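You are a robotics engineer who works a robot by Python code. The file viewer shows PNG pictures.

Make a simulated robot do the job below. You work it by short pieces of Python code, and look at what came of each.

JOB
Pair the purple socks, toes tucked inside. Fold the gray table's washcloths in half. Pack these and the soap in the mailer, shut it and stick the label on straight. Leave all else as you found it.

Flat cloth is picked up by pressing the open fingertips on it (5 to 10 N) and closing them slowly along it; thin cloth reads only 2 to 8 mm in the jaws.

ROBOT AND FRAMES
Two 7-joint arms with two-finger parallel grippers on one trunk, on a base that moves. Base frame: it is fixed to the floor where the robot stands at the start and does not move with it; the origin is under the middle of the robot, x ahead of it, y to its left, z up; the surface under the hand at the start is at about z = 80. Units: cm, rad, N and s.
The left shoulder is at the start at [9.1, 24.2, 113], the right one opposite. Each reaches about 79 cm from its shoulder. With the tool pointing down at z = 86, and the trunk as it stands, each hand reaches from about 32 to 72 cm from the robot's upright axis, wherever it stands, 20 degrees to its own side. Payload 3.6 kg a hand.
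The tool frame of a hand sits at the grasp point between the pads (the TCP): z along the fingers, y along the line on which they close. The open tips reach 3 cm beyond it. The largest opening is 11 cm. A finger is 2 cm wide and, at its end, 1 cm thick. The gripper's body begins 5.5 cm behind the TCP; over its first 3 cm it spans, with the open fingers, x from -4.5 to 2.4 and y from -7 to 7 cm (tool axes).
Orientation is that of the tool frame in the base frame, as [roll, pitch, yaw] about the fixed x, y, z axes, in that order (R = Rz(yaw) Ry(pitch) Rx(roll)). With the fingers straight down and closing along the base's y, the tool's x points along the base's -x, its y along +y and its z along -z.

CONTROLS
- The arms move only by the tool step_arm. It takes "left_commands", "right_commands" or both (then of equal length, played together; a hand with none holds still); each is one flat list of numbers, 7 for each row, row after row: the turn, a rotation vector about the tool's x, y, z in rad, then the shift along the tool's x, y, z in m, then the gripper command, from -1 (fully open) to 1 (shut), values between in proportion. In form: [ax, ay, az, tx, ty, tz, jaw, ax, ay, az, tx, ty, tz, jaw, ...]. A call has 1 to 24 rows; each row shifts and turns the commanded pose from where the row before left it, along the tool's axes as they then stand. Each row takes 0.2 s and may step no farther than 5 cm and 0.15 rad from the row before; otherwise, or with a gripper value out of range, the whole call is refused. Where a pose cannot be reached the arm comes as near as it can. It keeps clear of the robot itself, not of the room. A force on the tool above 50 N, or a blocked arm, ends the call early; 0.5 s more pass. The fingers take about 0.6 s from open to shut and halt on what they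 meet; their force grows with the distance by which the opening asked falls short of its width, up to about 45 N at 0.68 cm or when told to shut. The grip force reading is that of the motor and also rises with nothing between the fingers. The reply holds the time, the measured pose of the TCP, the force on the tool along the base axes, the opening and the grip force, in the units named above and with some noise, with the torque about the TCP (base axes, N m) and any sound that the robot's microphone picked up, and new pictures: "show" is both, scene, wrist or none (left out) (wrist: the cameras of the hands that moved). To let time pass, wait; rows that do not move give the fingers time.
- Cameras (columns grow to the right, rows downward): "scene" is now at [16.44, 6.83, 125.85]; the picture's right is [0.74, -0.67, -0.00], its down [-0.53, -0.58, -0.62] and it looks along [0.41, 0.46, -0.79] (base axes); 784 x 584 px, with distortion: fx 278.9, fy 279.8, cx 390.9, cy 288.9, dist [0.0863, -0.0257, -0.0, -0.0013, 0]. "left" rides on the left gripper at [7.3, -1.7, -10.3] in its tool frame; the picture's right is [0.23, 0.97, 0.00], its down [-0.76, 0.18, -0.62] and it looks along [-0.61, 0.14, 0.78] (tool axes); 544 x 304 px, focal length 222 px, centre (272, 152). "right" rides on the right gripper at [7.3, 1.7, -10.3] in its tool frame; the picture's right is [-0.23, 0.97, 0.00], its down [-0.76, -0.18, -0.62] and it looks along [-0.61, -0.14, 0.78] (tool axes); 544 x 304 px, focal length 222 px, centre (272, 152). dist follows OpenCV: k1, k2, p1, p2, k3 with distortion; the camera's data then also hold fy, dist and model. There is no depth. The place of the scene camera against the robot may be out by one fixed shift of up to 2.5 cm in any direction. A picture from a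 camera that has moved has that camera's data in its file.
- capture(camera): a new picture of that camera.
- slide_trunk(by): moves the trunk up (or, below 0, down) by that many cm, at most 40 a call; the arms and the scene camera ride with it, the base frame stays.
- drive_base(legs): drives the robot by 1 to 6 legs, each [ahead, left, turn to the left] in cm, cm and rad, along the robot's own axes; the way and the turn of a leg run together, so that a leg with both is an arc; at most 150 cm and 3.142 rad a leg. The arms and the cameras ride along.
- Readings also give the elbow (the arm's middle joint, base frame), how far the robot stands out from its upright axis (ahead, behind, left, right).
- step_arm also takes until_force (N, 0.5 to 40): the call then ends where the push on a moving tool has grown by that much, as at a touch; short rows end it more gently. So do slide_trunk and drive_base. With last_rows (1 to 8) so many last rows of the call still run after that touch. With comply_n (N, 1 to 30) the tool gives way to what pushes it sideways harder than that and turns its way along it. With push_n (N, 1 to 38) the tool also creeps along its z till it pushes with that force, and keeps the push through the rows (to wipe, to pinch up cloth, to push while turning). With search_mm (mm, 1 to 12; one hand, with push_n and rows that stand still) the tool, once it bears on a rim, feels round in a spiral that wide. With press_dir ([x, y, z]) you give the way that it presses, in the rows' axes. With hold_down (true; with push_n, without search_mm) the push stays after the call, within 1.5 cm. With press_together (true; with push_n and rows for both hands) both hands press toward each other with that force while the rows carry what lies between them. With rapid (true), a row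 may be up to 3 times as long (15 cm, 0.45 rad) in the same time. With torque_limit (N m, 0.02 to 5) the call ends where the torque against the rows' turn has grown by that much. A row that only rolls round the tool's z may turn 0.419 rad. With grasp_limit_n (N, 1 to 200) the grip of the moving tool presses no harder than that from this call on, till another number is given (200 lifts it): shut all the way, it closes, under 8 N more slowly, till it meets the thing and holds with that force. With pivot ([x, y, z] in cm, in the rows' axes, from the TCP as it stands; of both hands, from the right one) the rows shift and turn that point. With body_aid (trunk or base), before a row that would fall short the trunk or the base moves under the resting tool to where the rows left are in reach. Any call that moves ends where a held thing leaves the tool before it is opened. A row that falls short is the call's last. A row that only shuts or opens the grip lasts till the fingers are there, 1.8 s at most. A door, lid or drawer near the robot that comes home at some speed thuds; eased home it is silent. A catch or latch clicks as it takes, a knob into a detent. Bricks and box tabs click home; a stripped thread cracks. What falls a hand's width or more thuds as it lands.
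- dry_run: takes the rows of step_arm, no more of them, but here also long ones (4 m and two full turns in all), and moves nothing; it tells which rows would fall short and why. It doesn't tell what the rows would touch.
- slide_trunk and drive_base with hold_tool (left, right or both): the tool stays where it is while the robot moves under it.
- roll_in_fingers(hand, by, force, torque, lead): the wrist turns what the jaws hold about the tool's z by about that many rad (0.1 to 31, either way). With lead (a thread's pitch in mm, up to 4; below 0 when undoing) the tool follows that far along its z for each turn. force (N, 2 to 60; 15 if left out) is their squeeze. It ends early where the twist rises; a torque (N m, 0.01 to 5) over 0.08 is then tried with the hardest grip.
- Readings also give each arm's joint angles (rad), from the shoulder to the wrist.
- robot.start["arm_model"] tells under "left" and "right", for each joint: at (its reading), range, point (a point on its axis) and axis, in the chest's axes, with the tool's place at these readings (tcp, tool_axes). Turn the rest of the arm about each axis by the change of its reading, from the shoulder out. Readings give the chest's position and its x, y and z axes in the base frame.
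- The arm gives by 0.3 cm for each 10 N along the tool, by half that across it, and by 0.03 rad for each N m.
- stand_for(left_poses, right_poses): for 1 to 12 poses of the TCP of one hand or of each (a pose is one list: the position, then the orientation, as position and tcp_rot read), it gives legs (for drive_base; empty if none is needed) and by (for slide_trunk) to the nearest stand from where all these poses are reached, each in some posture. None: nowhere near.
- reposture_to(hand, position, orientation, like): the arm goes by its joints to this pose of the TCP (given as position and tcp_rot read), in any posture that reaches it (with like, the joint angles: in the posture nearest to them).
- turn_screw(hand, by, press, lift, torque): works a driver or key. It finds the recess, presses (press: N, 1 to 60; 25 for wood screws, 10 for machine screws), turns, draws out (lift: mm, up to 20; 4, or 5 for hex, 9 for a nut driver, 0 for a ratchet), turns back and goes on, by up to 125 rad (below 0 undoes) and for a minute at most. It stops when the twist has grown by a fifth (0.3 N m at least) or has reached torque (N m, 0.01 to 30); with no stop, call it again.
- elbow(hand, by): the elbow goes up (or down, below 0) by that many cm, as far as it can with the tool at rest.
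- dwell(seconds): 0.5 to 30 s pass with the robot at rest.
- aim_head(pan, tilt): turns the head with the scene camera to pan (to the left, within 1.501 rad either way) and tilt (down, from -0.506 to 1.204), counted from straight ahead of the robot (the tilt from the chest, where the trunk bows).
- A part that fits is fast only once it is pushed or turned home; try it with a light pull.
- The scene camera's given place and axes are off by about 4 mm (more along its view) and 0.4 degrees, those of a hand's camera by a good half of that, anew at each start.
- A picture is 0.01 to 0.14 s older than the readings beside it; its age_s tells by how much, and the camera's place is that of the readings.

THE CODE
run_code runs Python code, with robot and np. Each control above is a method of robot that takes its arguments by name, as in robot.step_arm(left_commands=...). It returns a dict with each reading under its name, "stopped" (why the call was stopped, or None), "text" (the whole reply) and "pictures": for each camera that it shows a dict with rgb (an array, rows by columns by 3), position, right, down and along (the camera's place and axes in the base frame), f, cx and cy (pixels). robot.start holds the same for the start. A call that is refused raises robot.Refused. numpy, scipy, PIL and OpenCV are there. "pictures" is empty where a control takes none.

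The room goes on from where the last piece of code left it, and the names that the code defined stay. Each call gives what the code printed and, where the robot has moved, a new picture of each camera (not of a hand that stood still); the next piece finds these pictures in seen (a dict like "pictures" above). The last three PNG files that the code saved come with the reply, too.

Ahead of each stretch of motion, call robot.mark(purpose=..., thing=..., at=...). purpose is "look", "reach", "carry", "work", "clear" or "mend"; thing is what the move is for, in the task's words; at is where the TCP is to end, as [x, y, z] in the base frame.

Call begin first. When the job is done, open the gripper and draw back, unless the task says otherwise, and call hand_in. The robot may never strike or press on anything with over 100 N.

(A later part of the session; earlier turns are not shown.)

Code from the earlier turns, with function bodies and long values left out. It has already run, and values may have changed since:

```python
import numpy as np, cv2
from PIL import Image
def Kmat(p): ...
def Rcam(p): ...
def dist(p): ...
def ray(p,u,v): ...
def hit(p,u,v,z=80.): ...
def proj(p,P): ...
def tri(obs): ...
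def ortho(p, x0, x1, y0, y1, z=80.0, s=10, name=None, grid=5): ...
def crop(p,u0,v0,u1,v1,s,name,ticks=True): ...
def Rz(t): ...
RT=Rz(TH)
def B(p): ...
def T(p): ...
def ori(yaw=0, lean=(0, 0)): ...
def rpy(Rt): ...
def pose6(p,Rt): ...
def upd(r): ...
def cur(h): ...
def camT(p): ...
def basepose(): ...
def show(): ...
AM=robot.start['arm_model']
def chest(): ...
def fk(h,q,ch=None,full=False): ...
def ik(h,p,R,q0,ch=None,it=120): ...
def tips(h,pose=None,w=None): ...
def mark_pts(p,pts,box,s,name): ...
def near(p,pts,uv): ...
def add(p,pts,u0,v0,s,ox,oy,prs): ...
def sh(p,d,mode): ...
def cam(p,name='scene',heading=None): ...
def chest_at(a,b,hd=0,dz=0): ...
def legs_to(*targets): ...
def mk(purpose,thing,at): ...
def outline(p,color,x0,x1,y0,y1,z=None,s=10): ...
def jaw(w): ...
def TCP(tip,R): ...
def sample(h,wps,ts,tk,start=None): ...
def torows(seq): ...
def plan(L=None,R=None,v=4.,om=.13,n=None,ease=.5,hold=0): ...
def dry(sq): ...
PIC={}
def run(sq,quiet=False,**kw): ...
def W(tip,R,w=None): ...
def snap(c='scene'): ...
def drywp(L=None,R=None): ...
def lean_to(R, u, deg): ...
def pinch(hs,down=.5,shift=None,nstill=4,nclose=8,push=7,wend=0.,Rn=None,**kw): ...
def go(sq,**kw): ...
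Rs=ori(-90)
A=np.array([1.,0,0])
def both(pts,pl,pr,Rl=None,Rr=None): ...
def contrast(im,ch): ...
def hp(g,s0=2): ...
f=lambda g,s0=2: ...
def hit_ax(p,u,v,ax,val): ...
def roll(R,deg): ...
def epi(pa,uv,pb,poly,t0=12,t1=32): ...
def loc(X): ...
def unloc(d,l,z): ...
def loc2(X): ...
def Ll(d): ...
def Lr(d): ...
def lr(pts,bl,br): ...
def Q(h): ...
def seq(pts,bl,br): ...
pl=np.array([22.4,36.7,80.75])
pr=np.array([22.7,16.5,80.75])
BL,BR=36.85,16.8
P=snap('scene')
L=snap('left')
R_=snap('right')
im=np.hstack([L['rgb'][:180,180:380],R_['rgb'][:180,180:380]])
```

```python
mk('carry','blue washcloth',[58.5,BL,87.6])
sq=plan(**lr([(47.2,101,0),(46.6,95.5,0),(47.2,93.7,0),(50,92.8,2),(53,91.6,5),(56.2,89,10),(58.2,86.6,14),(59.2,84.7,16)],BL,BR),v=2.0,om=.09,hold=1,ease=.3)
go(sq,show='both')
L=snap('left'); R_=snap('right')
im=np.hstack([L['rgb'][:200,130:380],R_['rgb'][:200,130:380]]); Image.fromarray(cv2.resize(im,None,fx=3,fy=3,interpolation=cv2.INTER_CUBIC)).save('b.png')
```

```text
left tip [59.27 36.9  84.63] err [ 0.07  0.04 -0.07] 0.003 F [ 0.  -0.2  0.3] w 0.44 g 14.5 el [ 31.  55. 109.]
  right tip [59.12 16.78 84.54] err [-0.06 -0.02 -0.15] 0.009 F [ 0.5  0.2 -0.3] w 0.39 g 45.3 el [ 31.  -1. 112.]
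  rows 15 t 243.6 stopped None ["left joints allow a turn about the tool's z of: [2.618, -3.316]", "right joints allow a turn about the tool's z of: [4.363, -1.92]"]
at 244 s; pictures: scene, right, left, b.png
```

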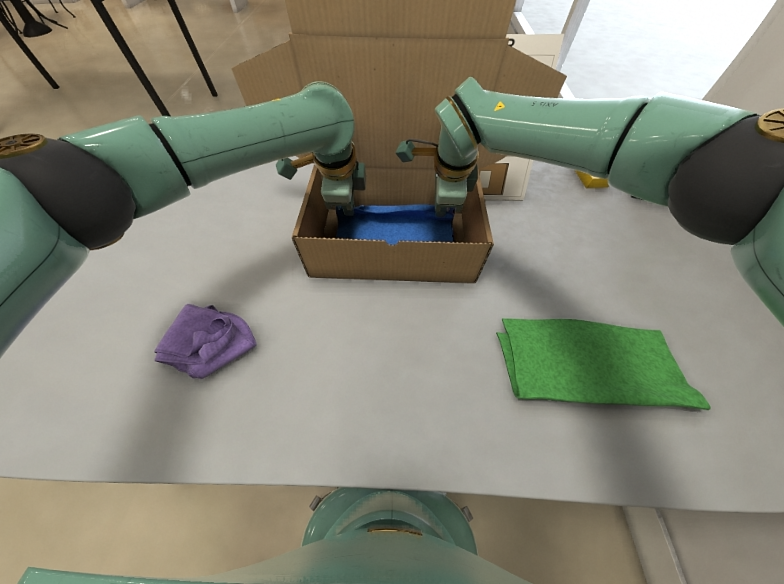

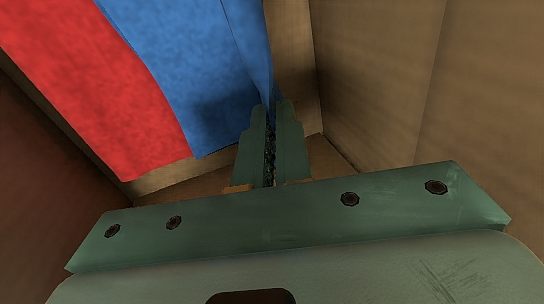

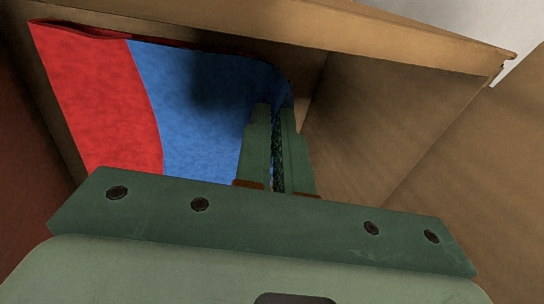

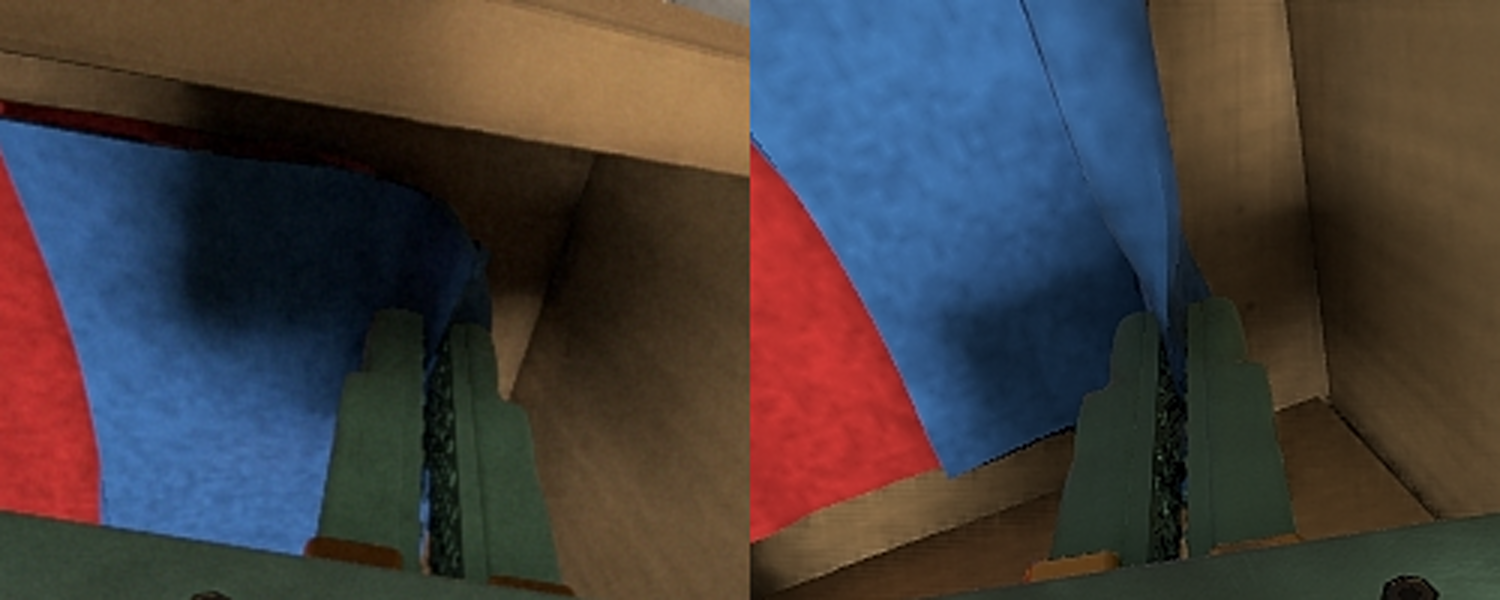

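```python
def bright(p,g=.55): return (255*(p['rgb']/255.)**g).astype(np.uint8)
crop(bright(L),100,10,330,180,6,'a.png'); crop(bright(R_),70,0,330,180,5,'b.png')
for uv in [(127,40),(150,100),(163,160)]: print(hit(L,*uv,81.6).round(1))
for uv in [(196,159),(160,85),(130,45),(97,3)]: print(hit(R_,*uv,81.6).round(1))
```

```text
[50.7 39.5 81.6]
[51.5 35.8 81.6]
[51.9 30.2 81.6]
[52.4 13.7 81.6]
[52.8 20.2 81.6]
[52.4 22.8 81.6]
[52.  25.1 81.6]
at 244 s; pictures: a.png, b.png
```

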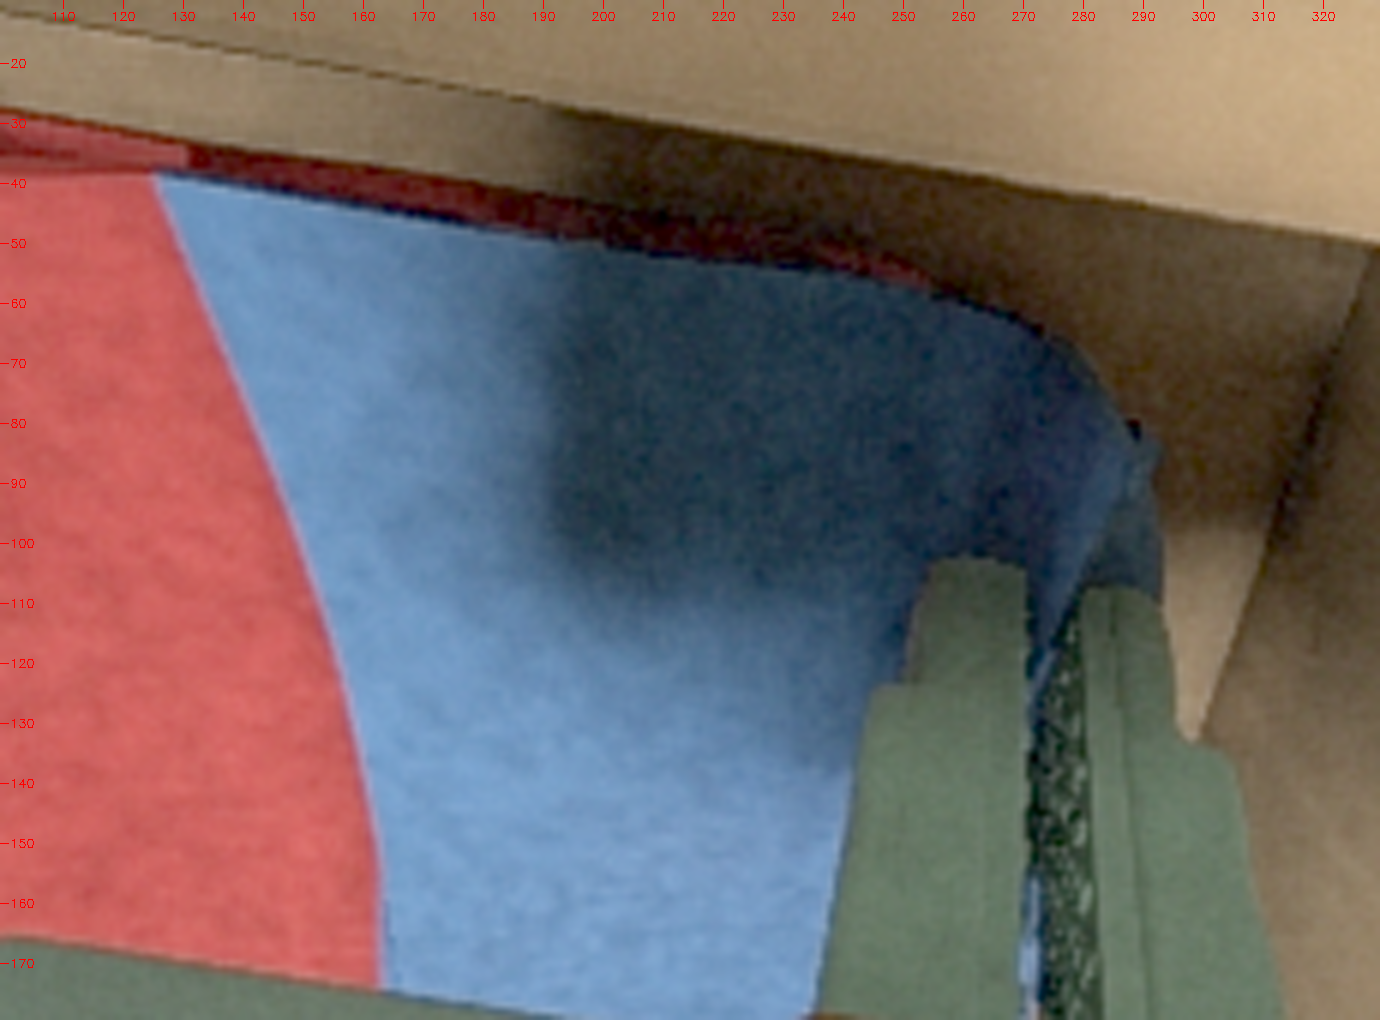

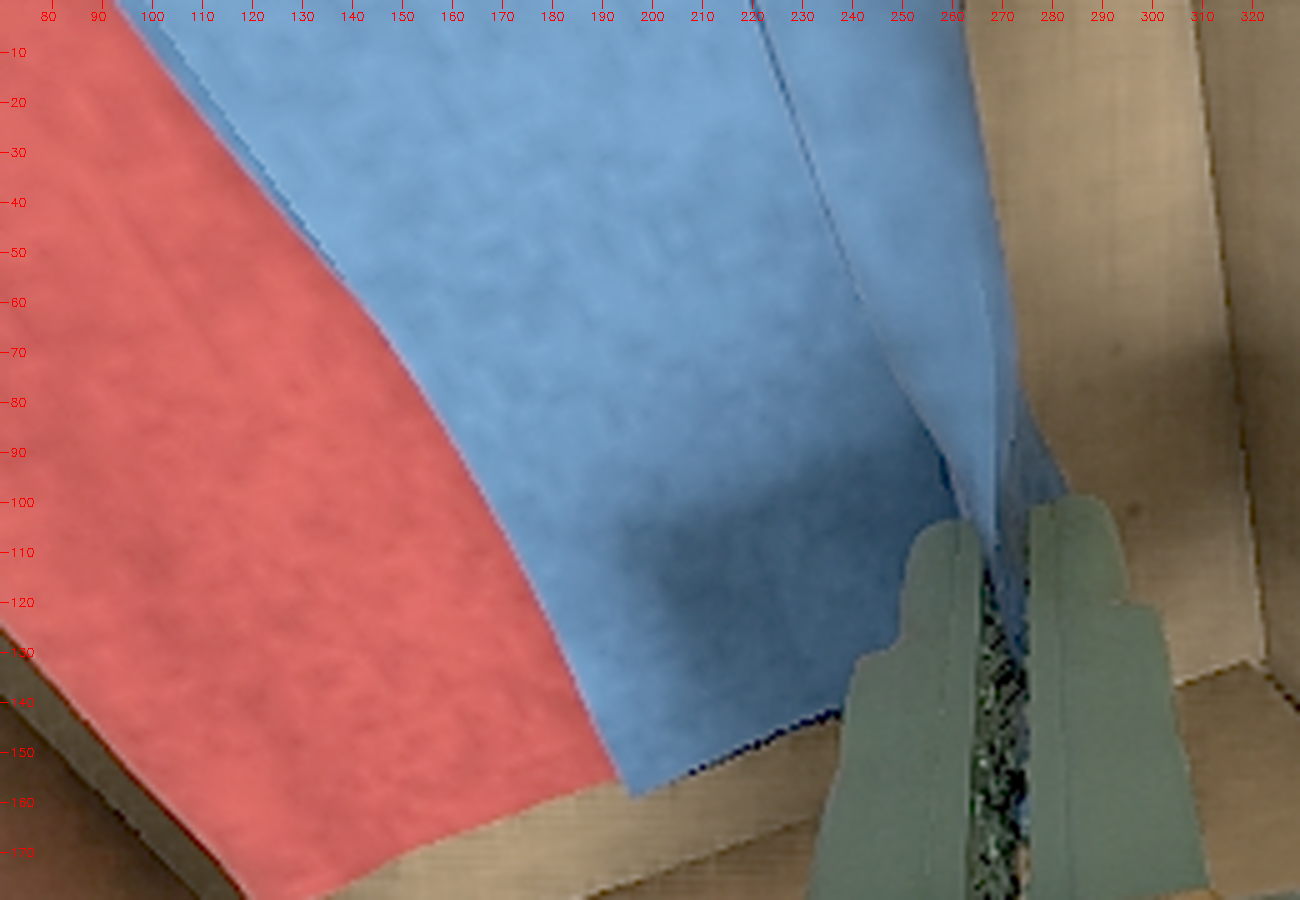

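```python
mk('clear','blue washcloth',[50,BL,98])
sq=seq([(59.3,84.4,17,0),(59.5,84.2,18,2.2),(59.9,84.1,20,2.2),(60.5,84.2,23,2.2),(60.9,84.8,26,2.2),(61,86.4,26,2.2),(60.8,88.6,25,2.2),(59.2,91.2,20,2.4),(56.2,93.6,13,2.8),(52.6,95,6,3.2),(50,95.4,2,3.4)],BL,BR)
go(sq,show='both')
L=PIC['left'];R_=PIC['right']
im=np.vstack([bright(L,.75),bright(R_,.75)]); Image.fromarray(cv2.resize(im,None,fx=2,fy=2,interpolation=cv2.INTER_CUBIC)).save('a.png')
```

```text
left tip [50.04 36.86 95.38] err [ 0.03  0.01 -0.02] 0.005 F [0.1 0.3 0.1] w 3.22 g 0.1 el [ 30.  59. 116.]
  right tip [50.03 16.75 95.35] err [ 0.02 -0.05 -0.05] 0.003 F [ 0.5 -0.4 -0.2] w 3.48 g 0.1 el [ 30.  -5. 120.]
  rows 11 t 246.4 stopped None ["left joints allow a turn about the tool's z of: [3.491, -3.491]", "right joints allow a turn about the tool's z of: [4.538, -1.745]"]
at 246 s; pictures: scene, right, left, a.png
```

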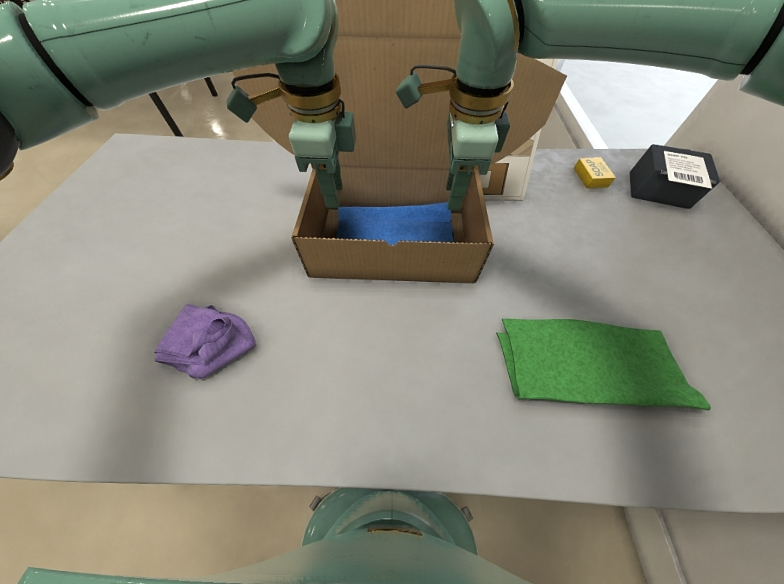

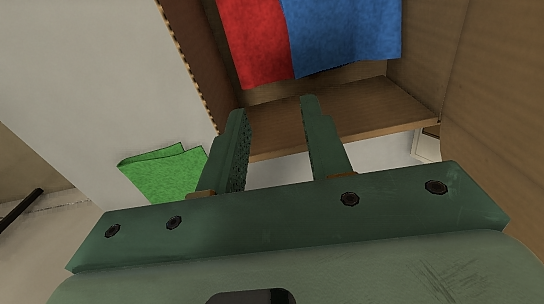

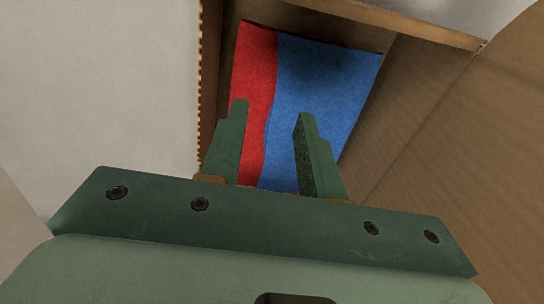

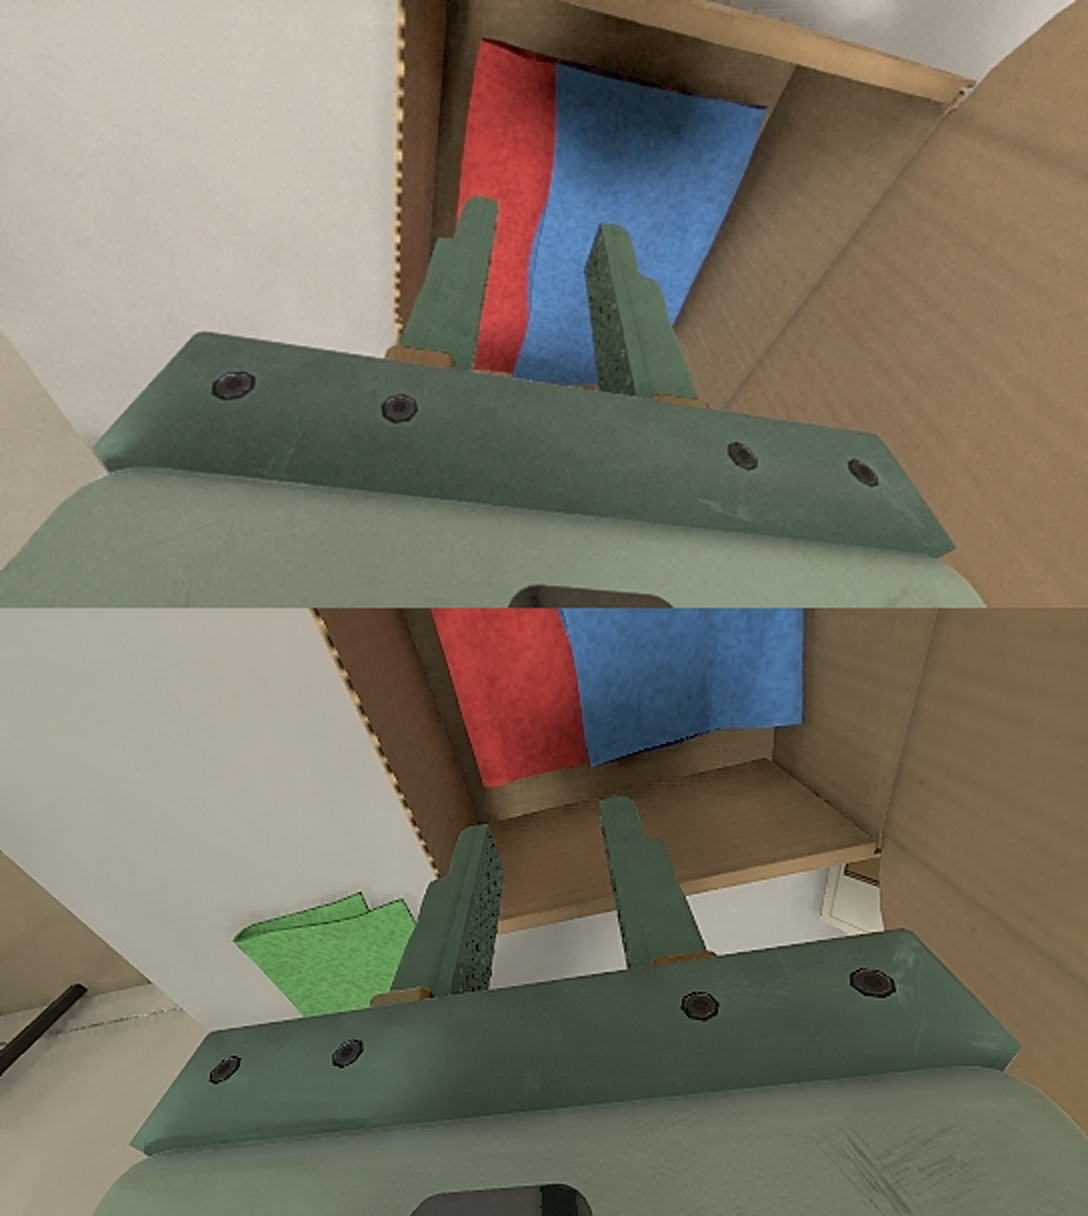

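```python
P=snap('scene'); P17=P
ortho(P,15,42,-26,14,z=80.5,s=28,name='a.png')
crop(P,480,300,730,425,5,'b.png')
for bb in (24.85,20,16,12,8):
    ch=chest_at(-8.7,bb)
    out=[]
    for h,b in (('left',4.0),('right',-16.2)):
        R=lean_to(Rs,A,4); q,e,er=ik(h,TCP(np.array([22.7,b,80.]),R),R,Q(h),ch)
        out.append((round(float(e),2),round(float(er),3),q.round(2)))
    print(bb,out)
```

```text
24.85 [(2.95, 0.046, array([ 1.42, -0.36, -1.68,  1.43,  1.78, -1.89,  0.89])), (0.0, 0.0, array([ 2.04,  1.75, -2.25,  2.34, -2.38,  1.49, -1.34]))]
20 [(0.0, 0.0, array([ 1.65, -0.33, -1.84,  1.59,  1.87, -1.64,  0.88])), (0.0, 0.0, array([ 1.99,  1.6 , -2.27,  2.44, -2.43,  1.46, -1.08]))]
16 [(0.0, 0.0, array([ 1.66, -0.21, -1.85,  1.76,  1.84, -1.64,  0.93])), (0.44, 0.008, array([ 2.08,  1.42, -2.41,  2.47, -2.43,  1.4 , -0.84]))]
12 [(0.0, 0.0, array([ 1.67, -0.09, -1.86,  1.91,  1.81, -1.65,  0.97])), (1.17, 0.021, array([ 2.13,  1.15, -2.51,  2.47, -2.39,  1.27, -0.54]))]
8 [(0.0, 0.0, array([ 1.66,  0.04, -1.87,  2.04,  1.77, -1.66,  0.99])), (1.39, 0.025, array([ 2.08,  0.93, -2.46,  2.47, -2.38,  1.22, -0.31]))]
at 246 s; pictures: a.png, b.png
```

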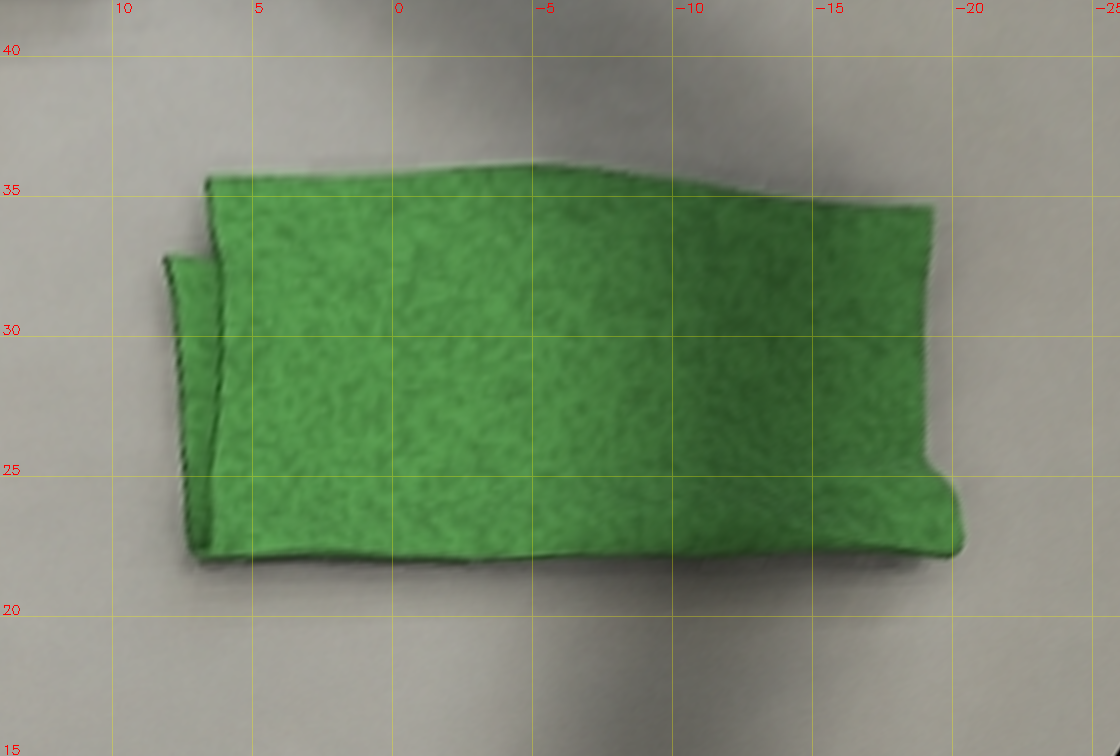

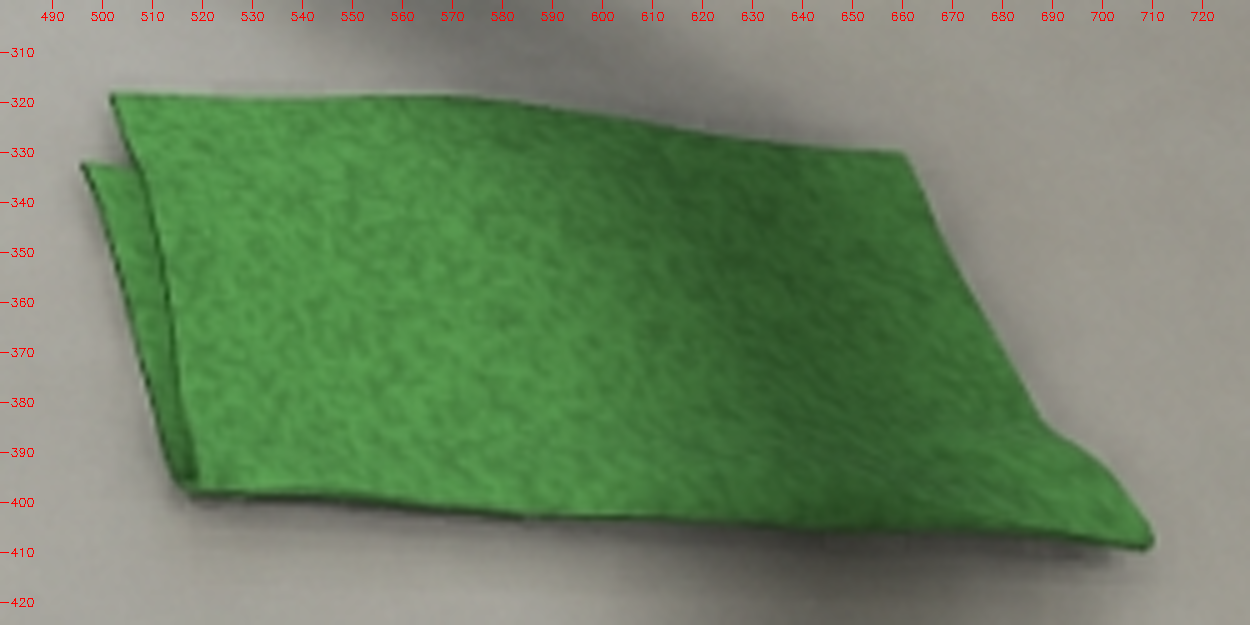

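```python
def feas(ba,bb,hd=0,dz=0,verbose=False):
    ch=chest_at(ba,bb,hd,dz); worst=0; res=[]
    for h,b0,b1 in (('left',4.0,37.0),('right',-16.0,17.0)):
        q=Q(h); mm=9
        for a,b,z,ln in [(40,(b0+b1)/2,95,0),(22.7,b0,80,4),(29,b0,93,0),(36,(b0+b1)/2,105,0),(47.5,b1,106,0),(47,b1,94,0),(58,b1,85,14),(60,b1,86,24)]:
            R=lean_to(Rs,A,ln); q,e,er=ik(h,TCP(np.array([a,b,z]),R),R,q,ch); worst=max(worst,e)
            rg=np.array(AM[h]['range']); m=np.minimum(q-rg[:,0],rg[:,1]-q); mm=min(mm,m.min())
            if verbose: print(h,a,b,z,round(e,2),q.round(2))
        res.append(round(float(mm),2))
    return round(float(worst),2),res
for ba in (-9,-11):
    for bb in (20,17,14,11):
        print(ba,bb,feas(ba,bb))
def pose(tip,R):
    Rb=RT@R if False else None
```

```text
-9 20 (0.0, [0.07, 0.08])
-9 17 (0.05, [0.16, 0.04])
-9 14 (0.7, [0.25, 0.04])
-9 11 (1.08, [0.25, 0.04])
-11 20 (0.0, [0.08, 0.14])
-11 17 (0.0, [0.18, 0.1])
-11 14 (0.85, [0.26, 0.04])
-11 11 (1.94, [0.26, 0.04])
at 246 s; pictures: none, as the robot has not moved
```

```python
pl=np.array([22.7,4.1,80.75]); pr=np.array([22.5,-15.9,80.75])
mk('reach','green washcloth',TCP(pl,Rs))
r=upd(robot.drive_base(legs=legs_to((-11,17.7,0)))); show()
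P=cam(r['pictures']['scene']); P18=P
def d3(pts):
    return dict(L=[W(pl+np.array(p[:3]),lean_to(Rs,A,p[3]),p[4]) for p in pts],R=[W(pr+np.array(p[:3]),lean_to(Rs,A,p[3]),p[4]) for p in pts])
sq=plan(**d3([(17,17,13.6,1,3.7),(6,6,9,3,4.0),(1,.8,4.2,4,4.0)]),v=4)
go(sq,show='both')
```

```text
left p [47.54 30.31 98.38] z [ 0.04  0.   -1.  ] y [1.   0.02 0.04] F [0.3 0.3 0.2] w 3.22 g 0.1 q [ 1.86  0.42 -1.58  1.37  2.25 -1.95  0.02] el [ 28.  52. 116.]
right p [47.75 10.25 98.32] z [ 0.04  0.   -1.  ] y [1.   0.01 0.04] F [ 0.6 -0.3  0.2] w 3.48 g 0.1 q [ 2.02  0.25 -1.86  1.26 -1.81  1.7  -1.14] el [ 28. -12. 120.]
base [-1.0831e+01  1.7722e+01 -6.0000e-03] chest [ -3.8  17.7 113.6] clock 247.8 stopped None
  left tip [23.66  5.   85.02] err [-0.03  0.1   0.07] 0.005 F [ 0.4 -0.1  0.1] w 3.82 g 0.1 el [ 28.  33. 113.]
  right tip [ 23.53 -15.03  85.01] err [0.04 0.08 0.06] 0.004 F [ 0.1 -0.3  0.3] w 4.08 g 0.1 el [  4. -37. 114.]
  rows 10 t 250.4 stopped None ["left joints allow a turn about the tool's z of: [4.189, -2.443]", "right joints allow a turn about the tool's z of: [4.014, -1.92]"]
at 250 s; pictures: scene, right, left
```

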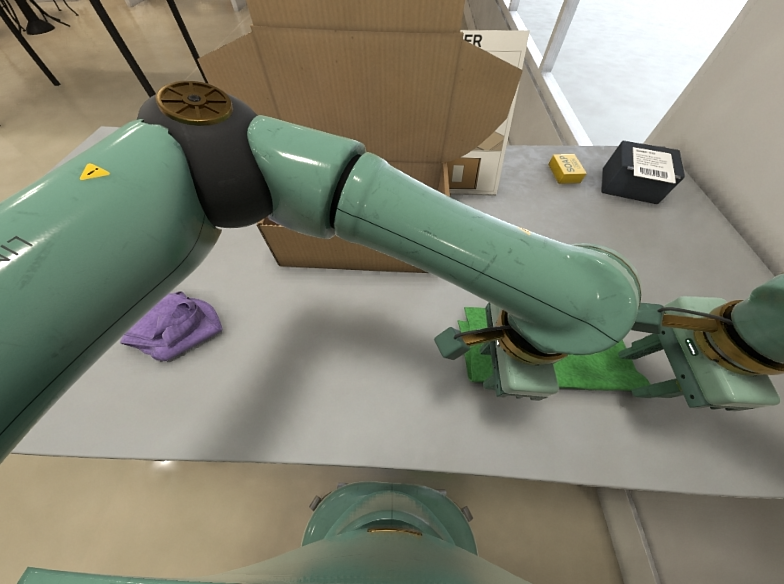

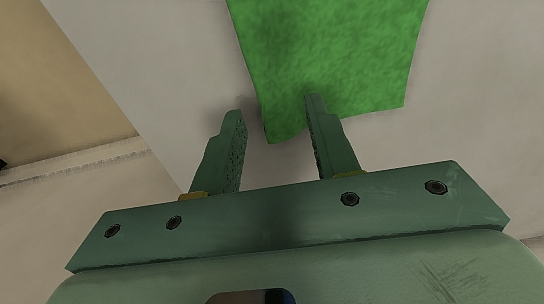

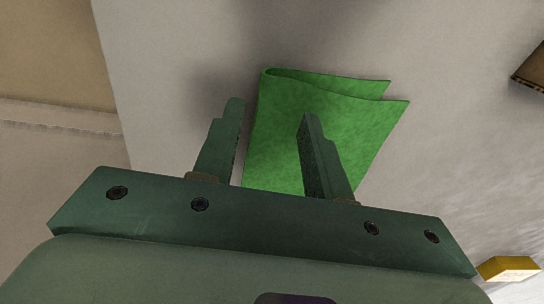

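```python
L=PIC['left'];R_=PIC['right']
for uv in [(262,70),(257,100),(250,135)]: print('L',hit(L,*uv,80.7).round(1))
for uv in [(268,143),(258,103),(245,55)]: print('R',hit(R_,*uv,81.3).round(1))
print(hit(L,390,81,80.2).round(1),hit(L,410,101,80.6).round(1),hit(R_,404,106,80.6).round(1))
```

```text
L [22.8  6.4 80.7]
L [22.9  3.8 80.7]
L [22.9  0.1 80.7]
R [ 22.3 -19.7  81.3]
R [ 22.5 -15.5  81.3]
R [ 22.6 -11.7  81.3]
[33.8  7.6 80.2] [36.4  6.4 80.6] [ 35.1 -19.6  80.6]
at 250 s; pictures: none, as the robot has not moved
```

```python
pl=np.array([23.4,4.0,80.75]); pr=np.array([23.1,-16.2,80.75])
mk('reach','green washcloth',TCP(pl,Rs))
go(plan(**both([(0,1.6,4,4.0),(0,0,4,4.0)],pl,pr),v=2.5))
r=pinch(('left','right'),down=.7,shift={'left':1.6*A,'right':1.6*A},nstill=3,nclose=11,push=8.5,show='both')
```

```text
left tip [23.42  3.92 80.69] err [ 0.   -0.07 -0.06] 0.009 F [0.2 0.4 0.1] w 3.82 g 0.0 el [ 27.  31. 110.]
  right tip [ 23.09 -16.26  80.71] err [-0.02 -0.06 -0.04] 0.005 F [0.4 0.4 0.1] w 4.08 g 0.0 el [  4. -37. 113.]
  rows 2 t 251.3 stopped None ["left joints allow a turn about the tool's z of: [3.84, -2.269]", "right joints allow a turn about the tool's z of: [4.014, -2.094]"]
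  left tip [24.96  3.9  80.62] err [-0.05 -0.01  0.63] 0.007 F [-0.6 -1.5  8.9] w 0.39 g 44.8 el [ 28.  32. 110.]
  right tip [ 24.72 -16.18  80.15] err [0.   0.06 0.14] 0.011 F [-1.5  1.4  9.2] w 0.39 g 44.9 el [  5. -37. 113.]
  rows 17 t 254.9 stopped None ["left joints allow a turn about the tool's z of: [3.84, -2.443]", "right joints allow a turn about the tool's z of: [4.014, -2.094]"]
at 255 s; pictures: scene, right, left
```

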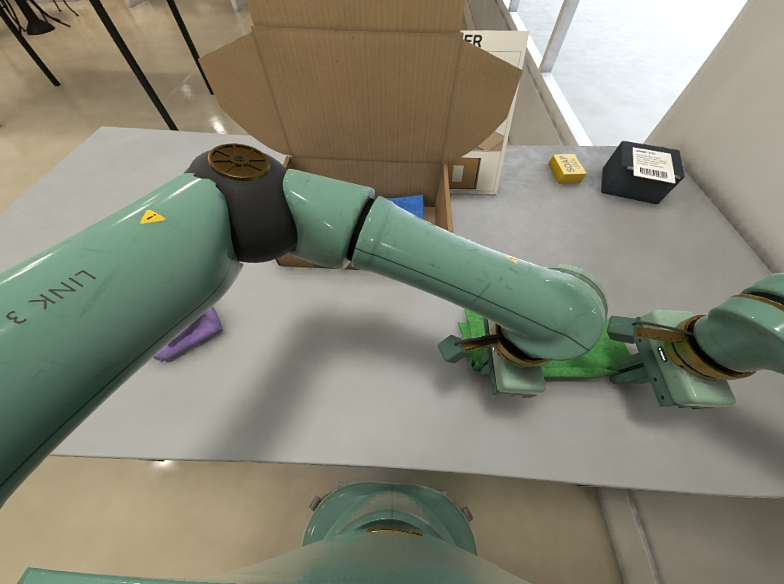

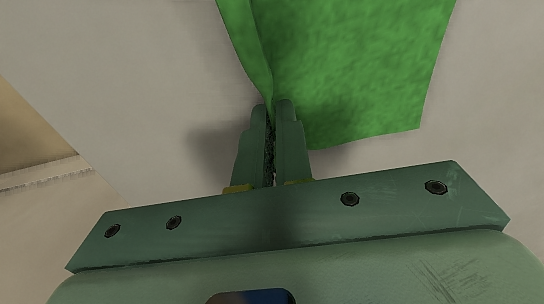

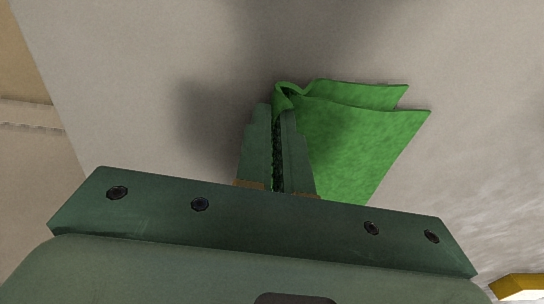

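```python
def lrb(pts,span):
    return dict(L=[W(np.array([p[0],p[1],p[2]]),lean_to(Rs,A,p[3])) for p in pts],R=[W(np.array([p[0],p[1]-span,p[2]]),lean_to(Rs,A,p[3])) for p in pts])
BL,BR=36.95,17.05
mk('carry','green washcloth',[48,BL,109])
go(plan(**lrb([(26.8,3.9,85.5,3),(30,4.5,93,1),(33.5,13,101,0),(38,26,105.5,0),(43,34.5,106,0),(48,BL,106,0)],19.9),v=3.6),show='both')
P=snap('scene'); L=snap('left'); R_=snap('right')
crop(P,240,110,480,250,6,'a.png')
im=np.hstack([L['rgb'][:180,180:380],R_['rgb'][:180,180:380]]); Image.fromarray(cv2.resize(im,None,fx=3.5,fy=3.5,interpolation=cv2.INTER_CUBIC)).save('b.png')
```

```text
left tip [ 47.95  37.02 105.8 ] err [-0.06  0.04 -0.2 ] 0.009 F [0.2 0.4 0. ] w 0.39 g 44.6 el [ 26.  54. 121.]
  right tip [ 48.25  17.16 105.37] err [ 0.26  0.12 -0.63] 0.006 F [ 0.1 -0.  -0.1] w 0.39 g 44.6 el [ 27.  -2. 124.]
  rows 17 t 258.9 stopped None ["left joints allow a turn about the tool's z of: [3.491, -3.491]", "right joints allow a turn about the tool's z of: [4.538, -1.571]"]
at 259 s; pictures: scene, right, left, a.png, b.png
```

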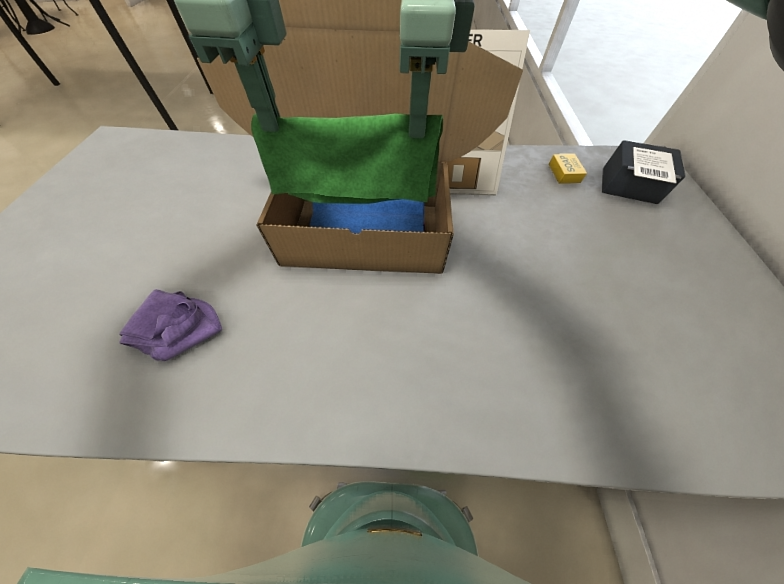

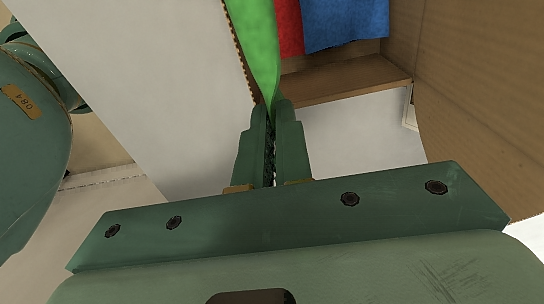

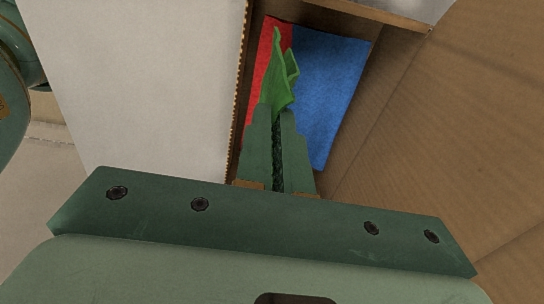

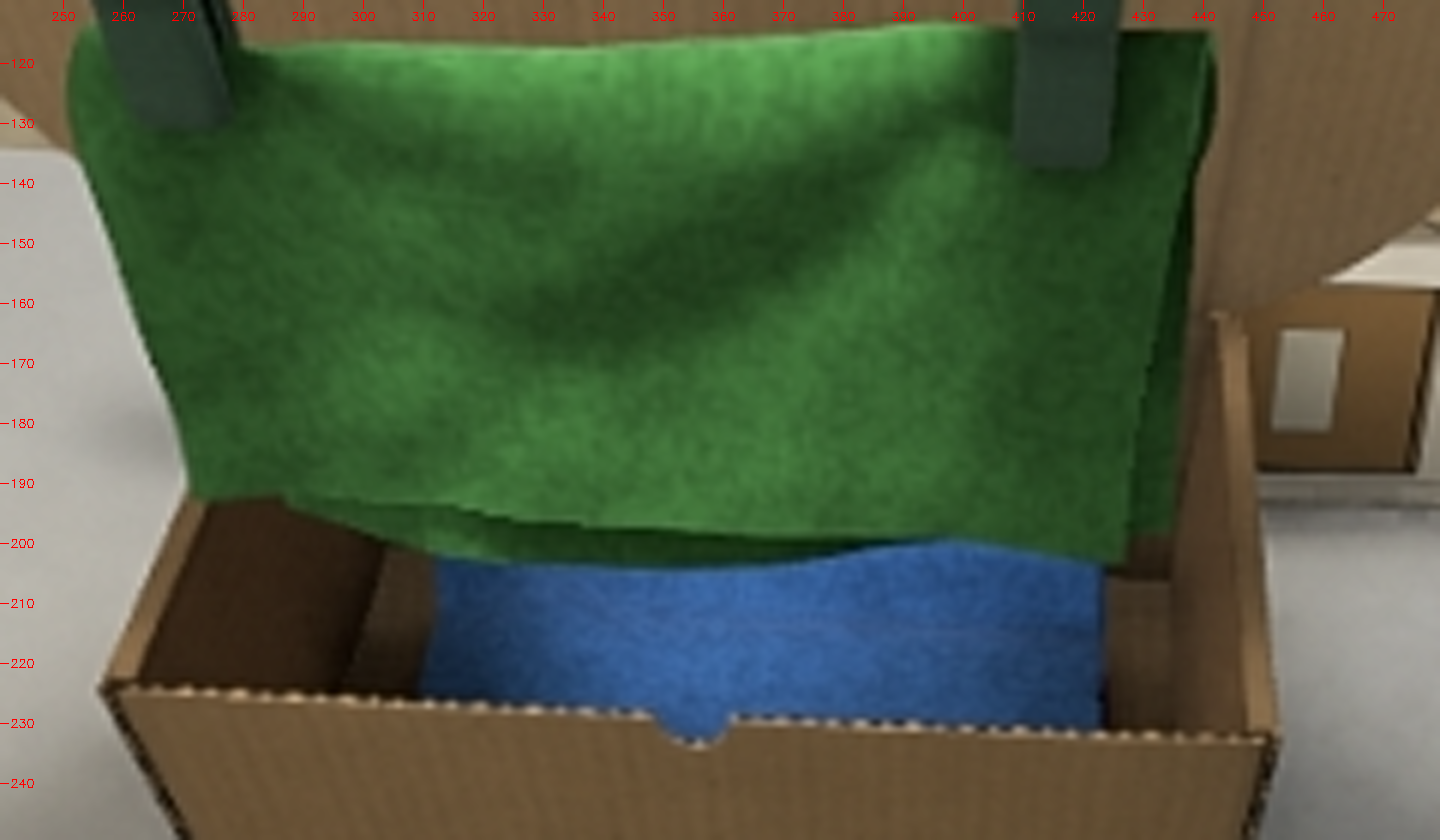

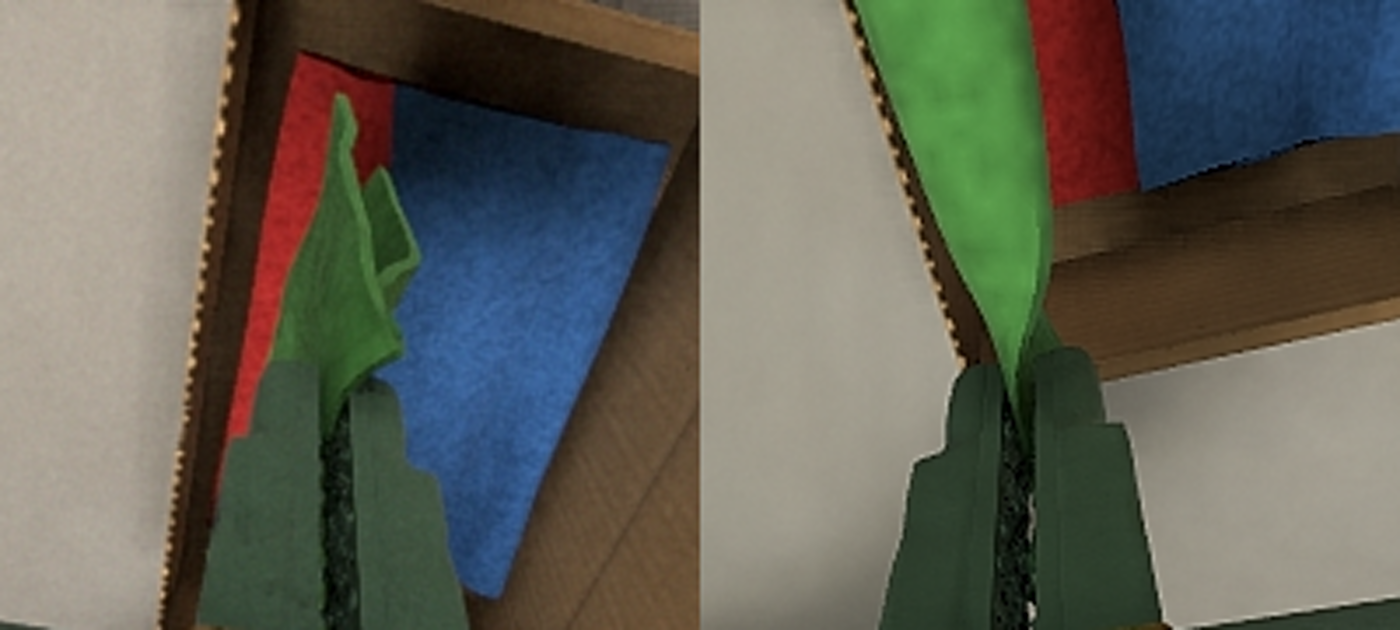

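```python
BL,BR=36.9,17.0
mk('carry','green washcloth',[57,BL,88.2])
sq=plan(**lr([(47.0,101,0),(46.3,95.8,0),(46.8,94.0,0),(49.2,92.9,1),(51.7,91.6,3),(54.5,89.2,6),(56.3,87,8),(57.2,85.1,9)],BL,BR),v=2.0,om=.09,hold=1,ease=.3)
go(sq,show='both')
L=snap('left'); R_=snap('right')
crop(bright(L),100,10,330,180,6,'a.png'); crop(bright(R_),70,0,330,180,5,'b.png')
```

```text
Traceback (most recent call last):
  File "code101", line 4, in <module>
    go(sq,show='both')
    ~~^^^^^^^^^^^^^^^^
  File "code23", line 7, in go
    raise Exception('NOT RUN (%d rows): '%N+r['text'])
Exception: NOT RUN (14 rows): right hand would fall short: row 13 (row 13: the arm is stretched; short by 1.3 cm and 0.017 rad; the last pose is in reach with the trunk moved by -15.0 cm; with body_aid the robot looks for a place from which the rows are in reach)
at 259 s; pictures: scene
```

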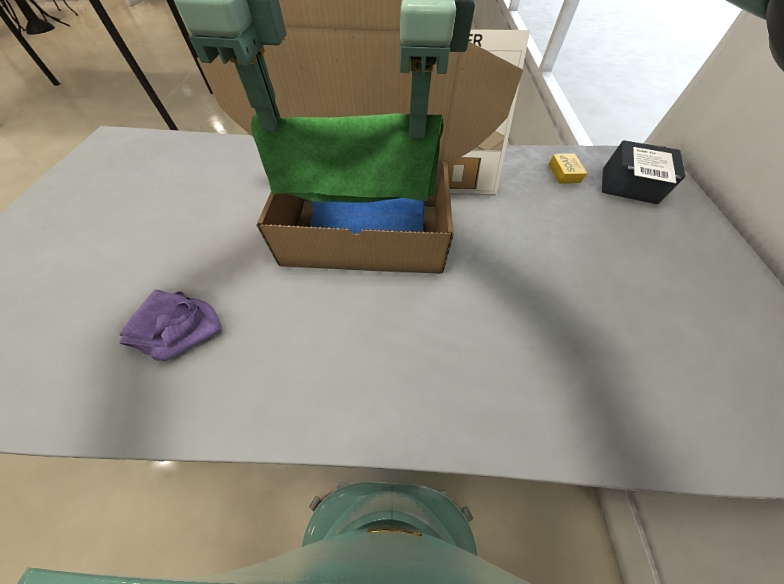

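```python
mk('carry','green washcloth',[56.5,BL,88.0])
sq=plan(**lr([(47.0,101,0),(46.3,95.8,0),(46.8,94.0,0),(49.2,92.9,2),(51.7,91.6,6),(54.5,89.2,11),(56.3,87,15),(57.2,85.1,17)],BL,BR),v=2.0,om=.09,hold=1,ease=.3)
go(sq,show='both')
L=snap('left'); R_=snap('right')
crop(bright(L),100,10,330,180,6,'a.png'); crop(bright(R_),70,0,330,180,5,'b.png')
```

```text
left tip [57.19 36.81 85.02] err [ 0.01 -0.08 -0.08] 0.006 F [0.1 0.4 0.1] w 0.36 g 45.0 el [ 27.  53. 107.]
  right tip [57.1  16.91 84.93] err [-0.08 -0.1  -0.16] 0.008 F [ 0.5 -0.1 -0.5] w 0.39 g 45.5 el [ 29.  -1. 112.]
  rows 14 t 262.5 stopped None ["left joints allow a turn about the tool's z of: [2.618, -3.316]", "right joints allow a turn about the tool's z of: [4.189, -1.92]"]
at 262 s; pictures: scene, right, left, a.png, b.png
```

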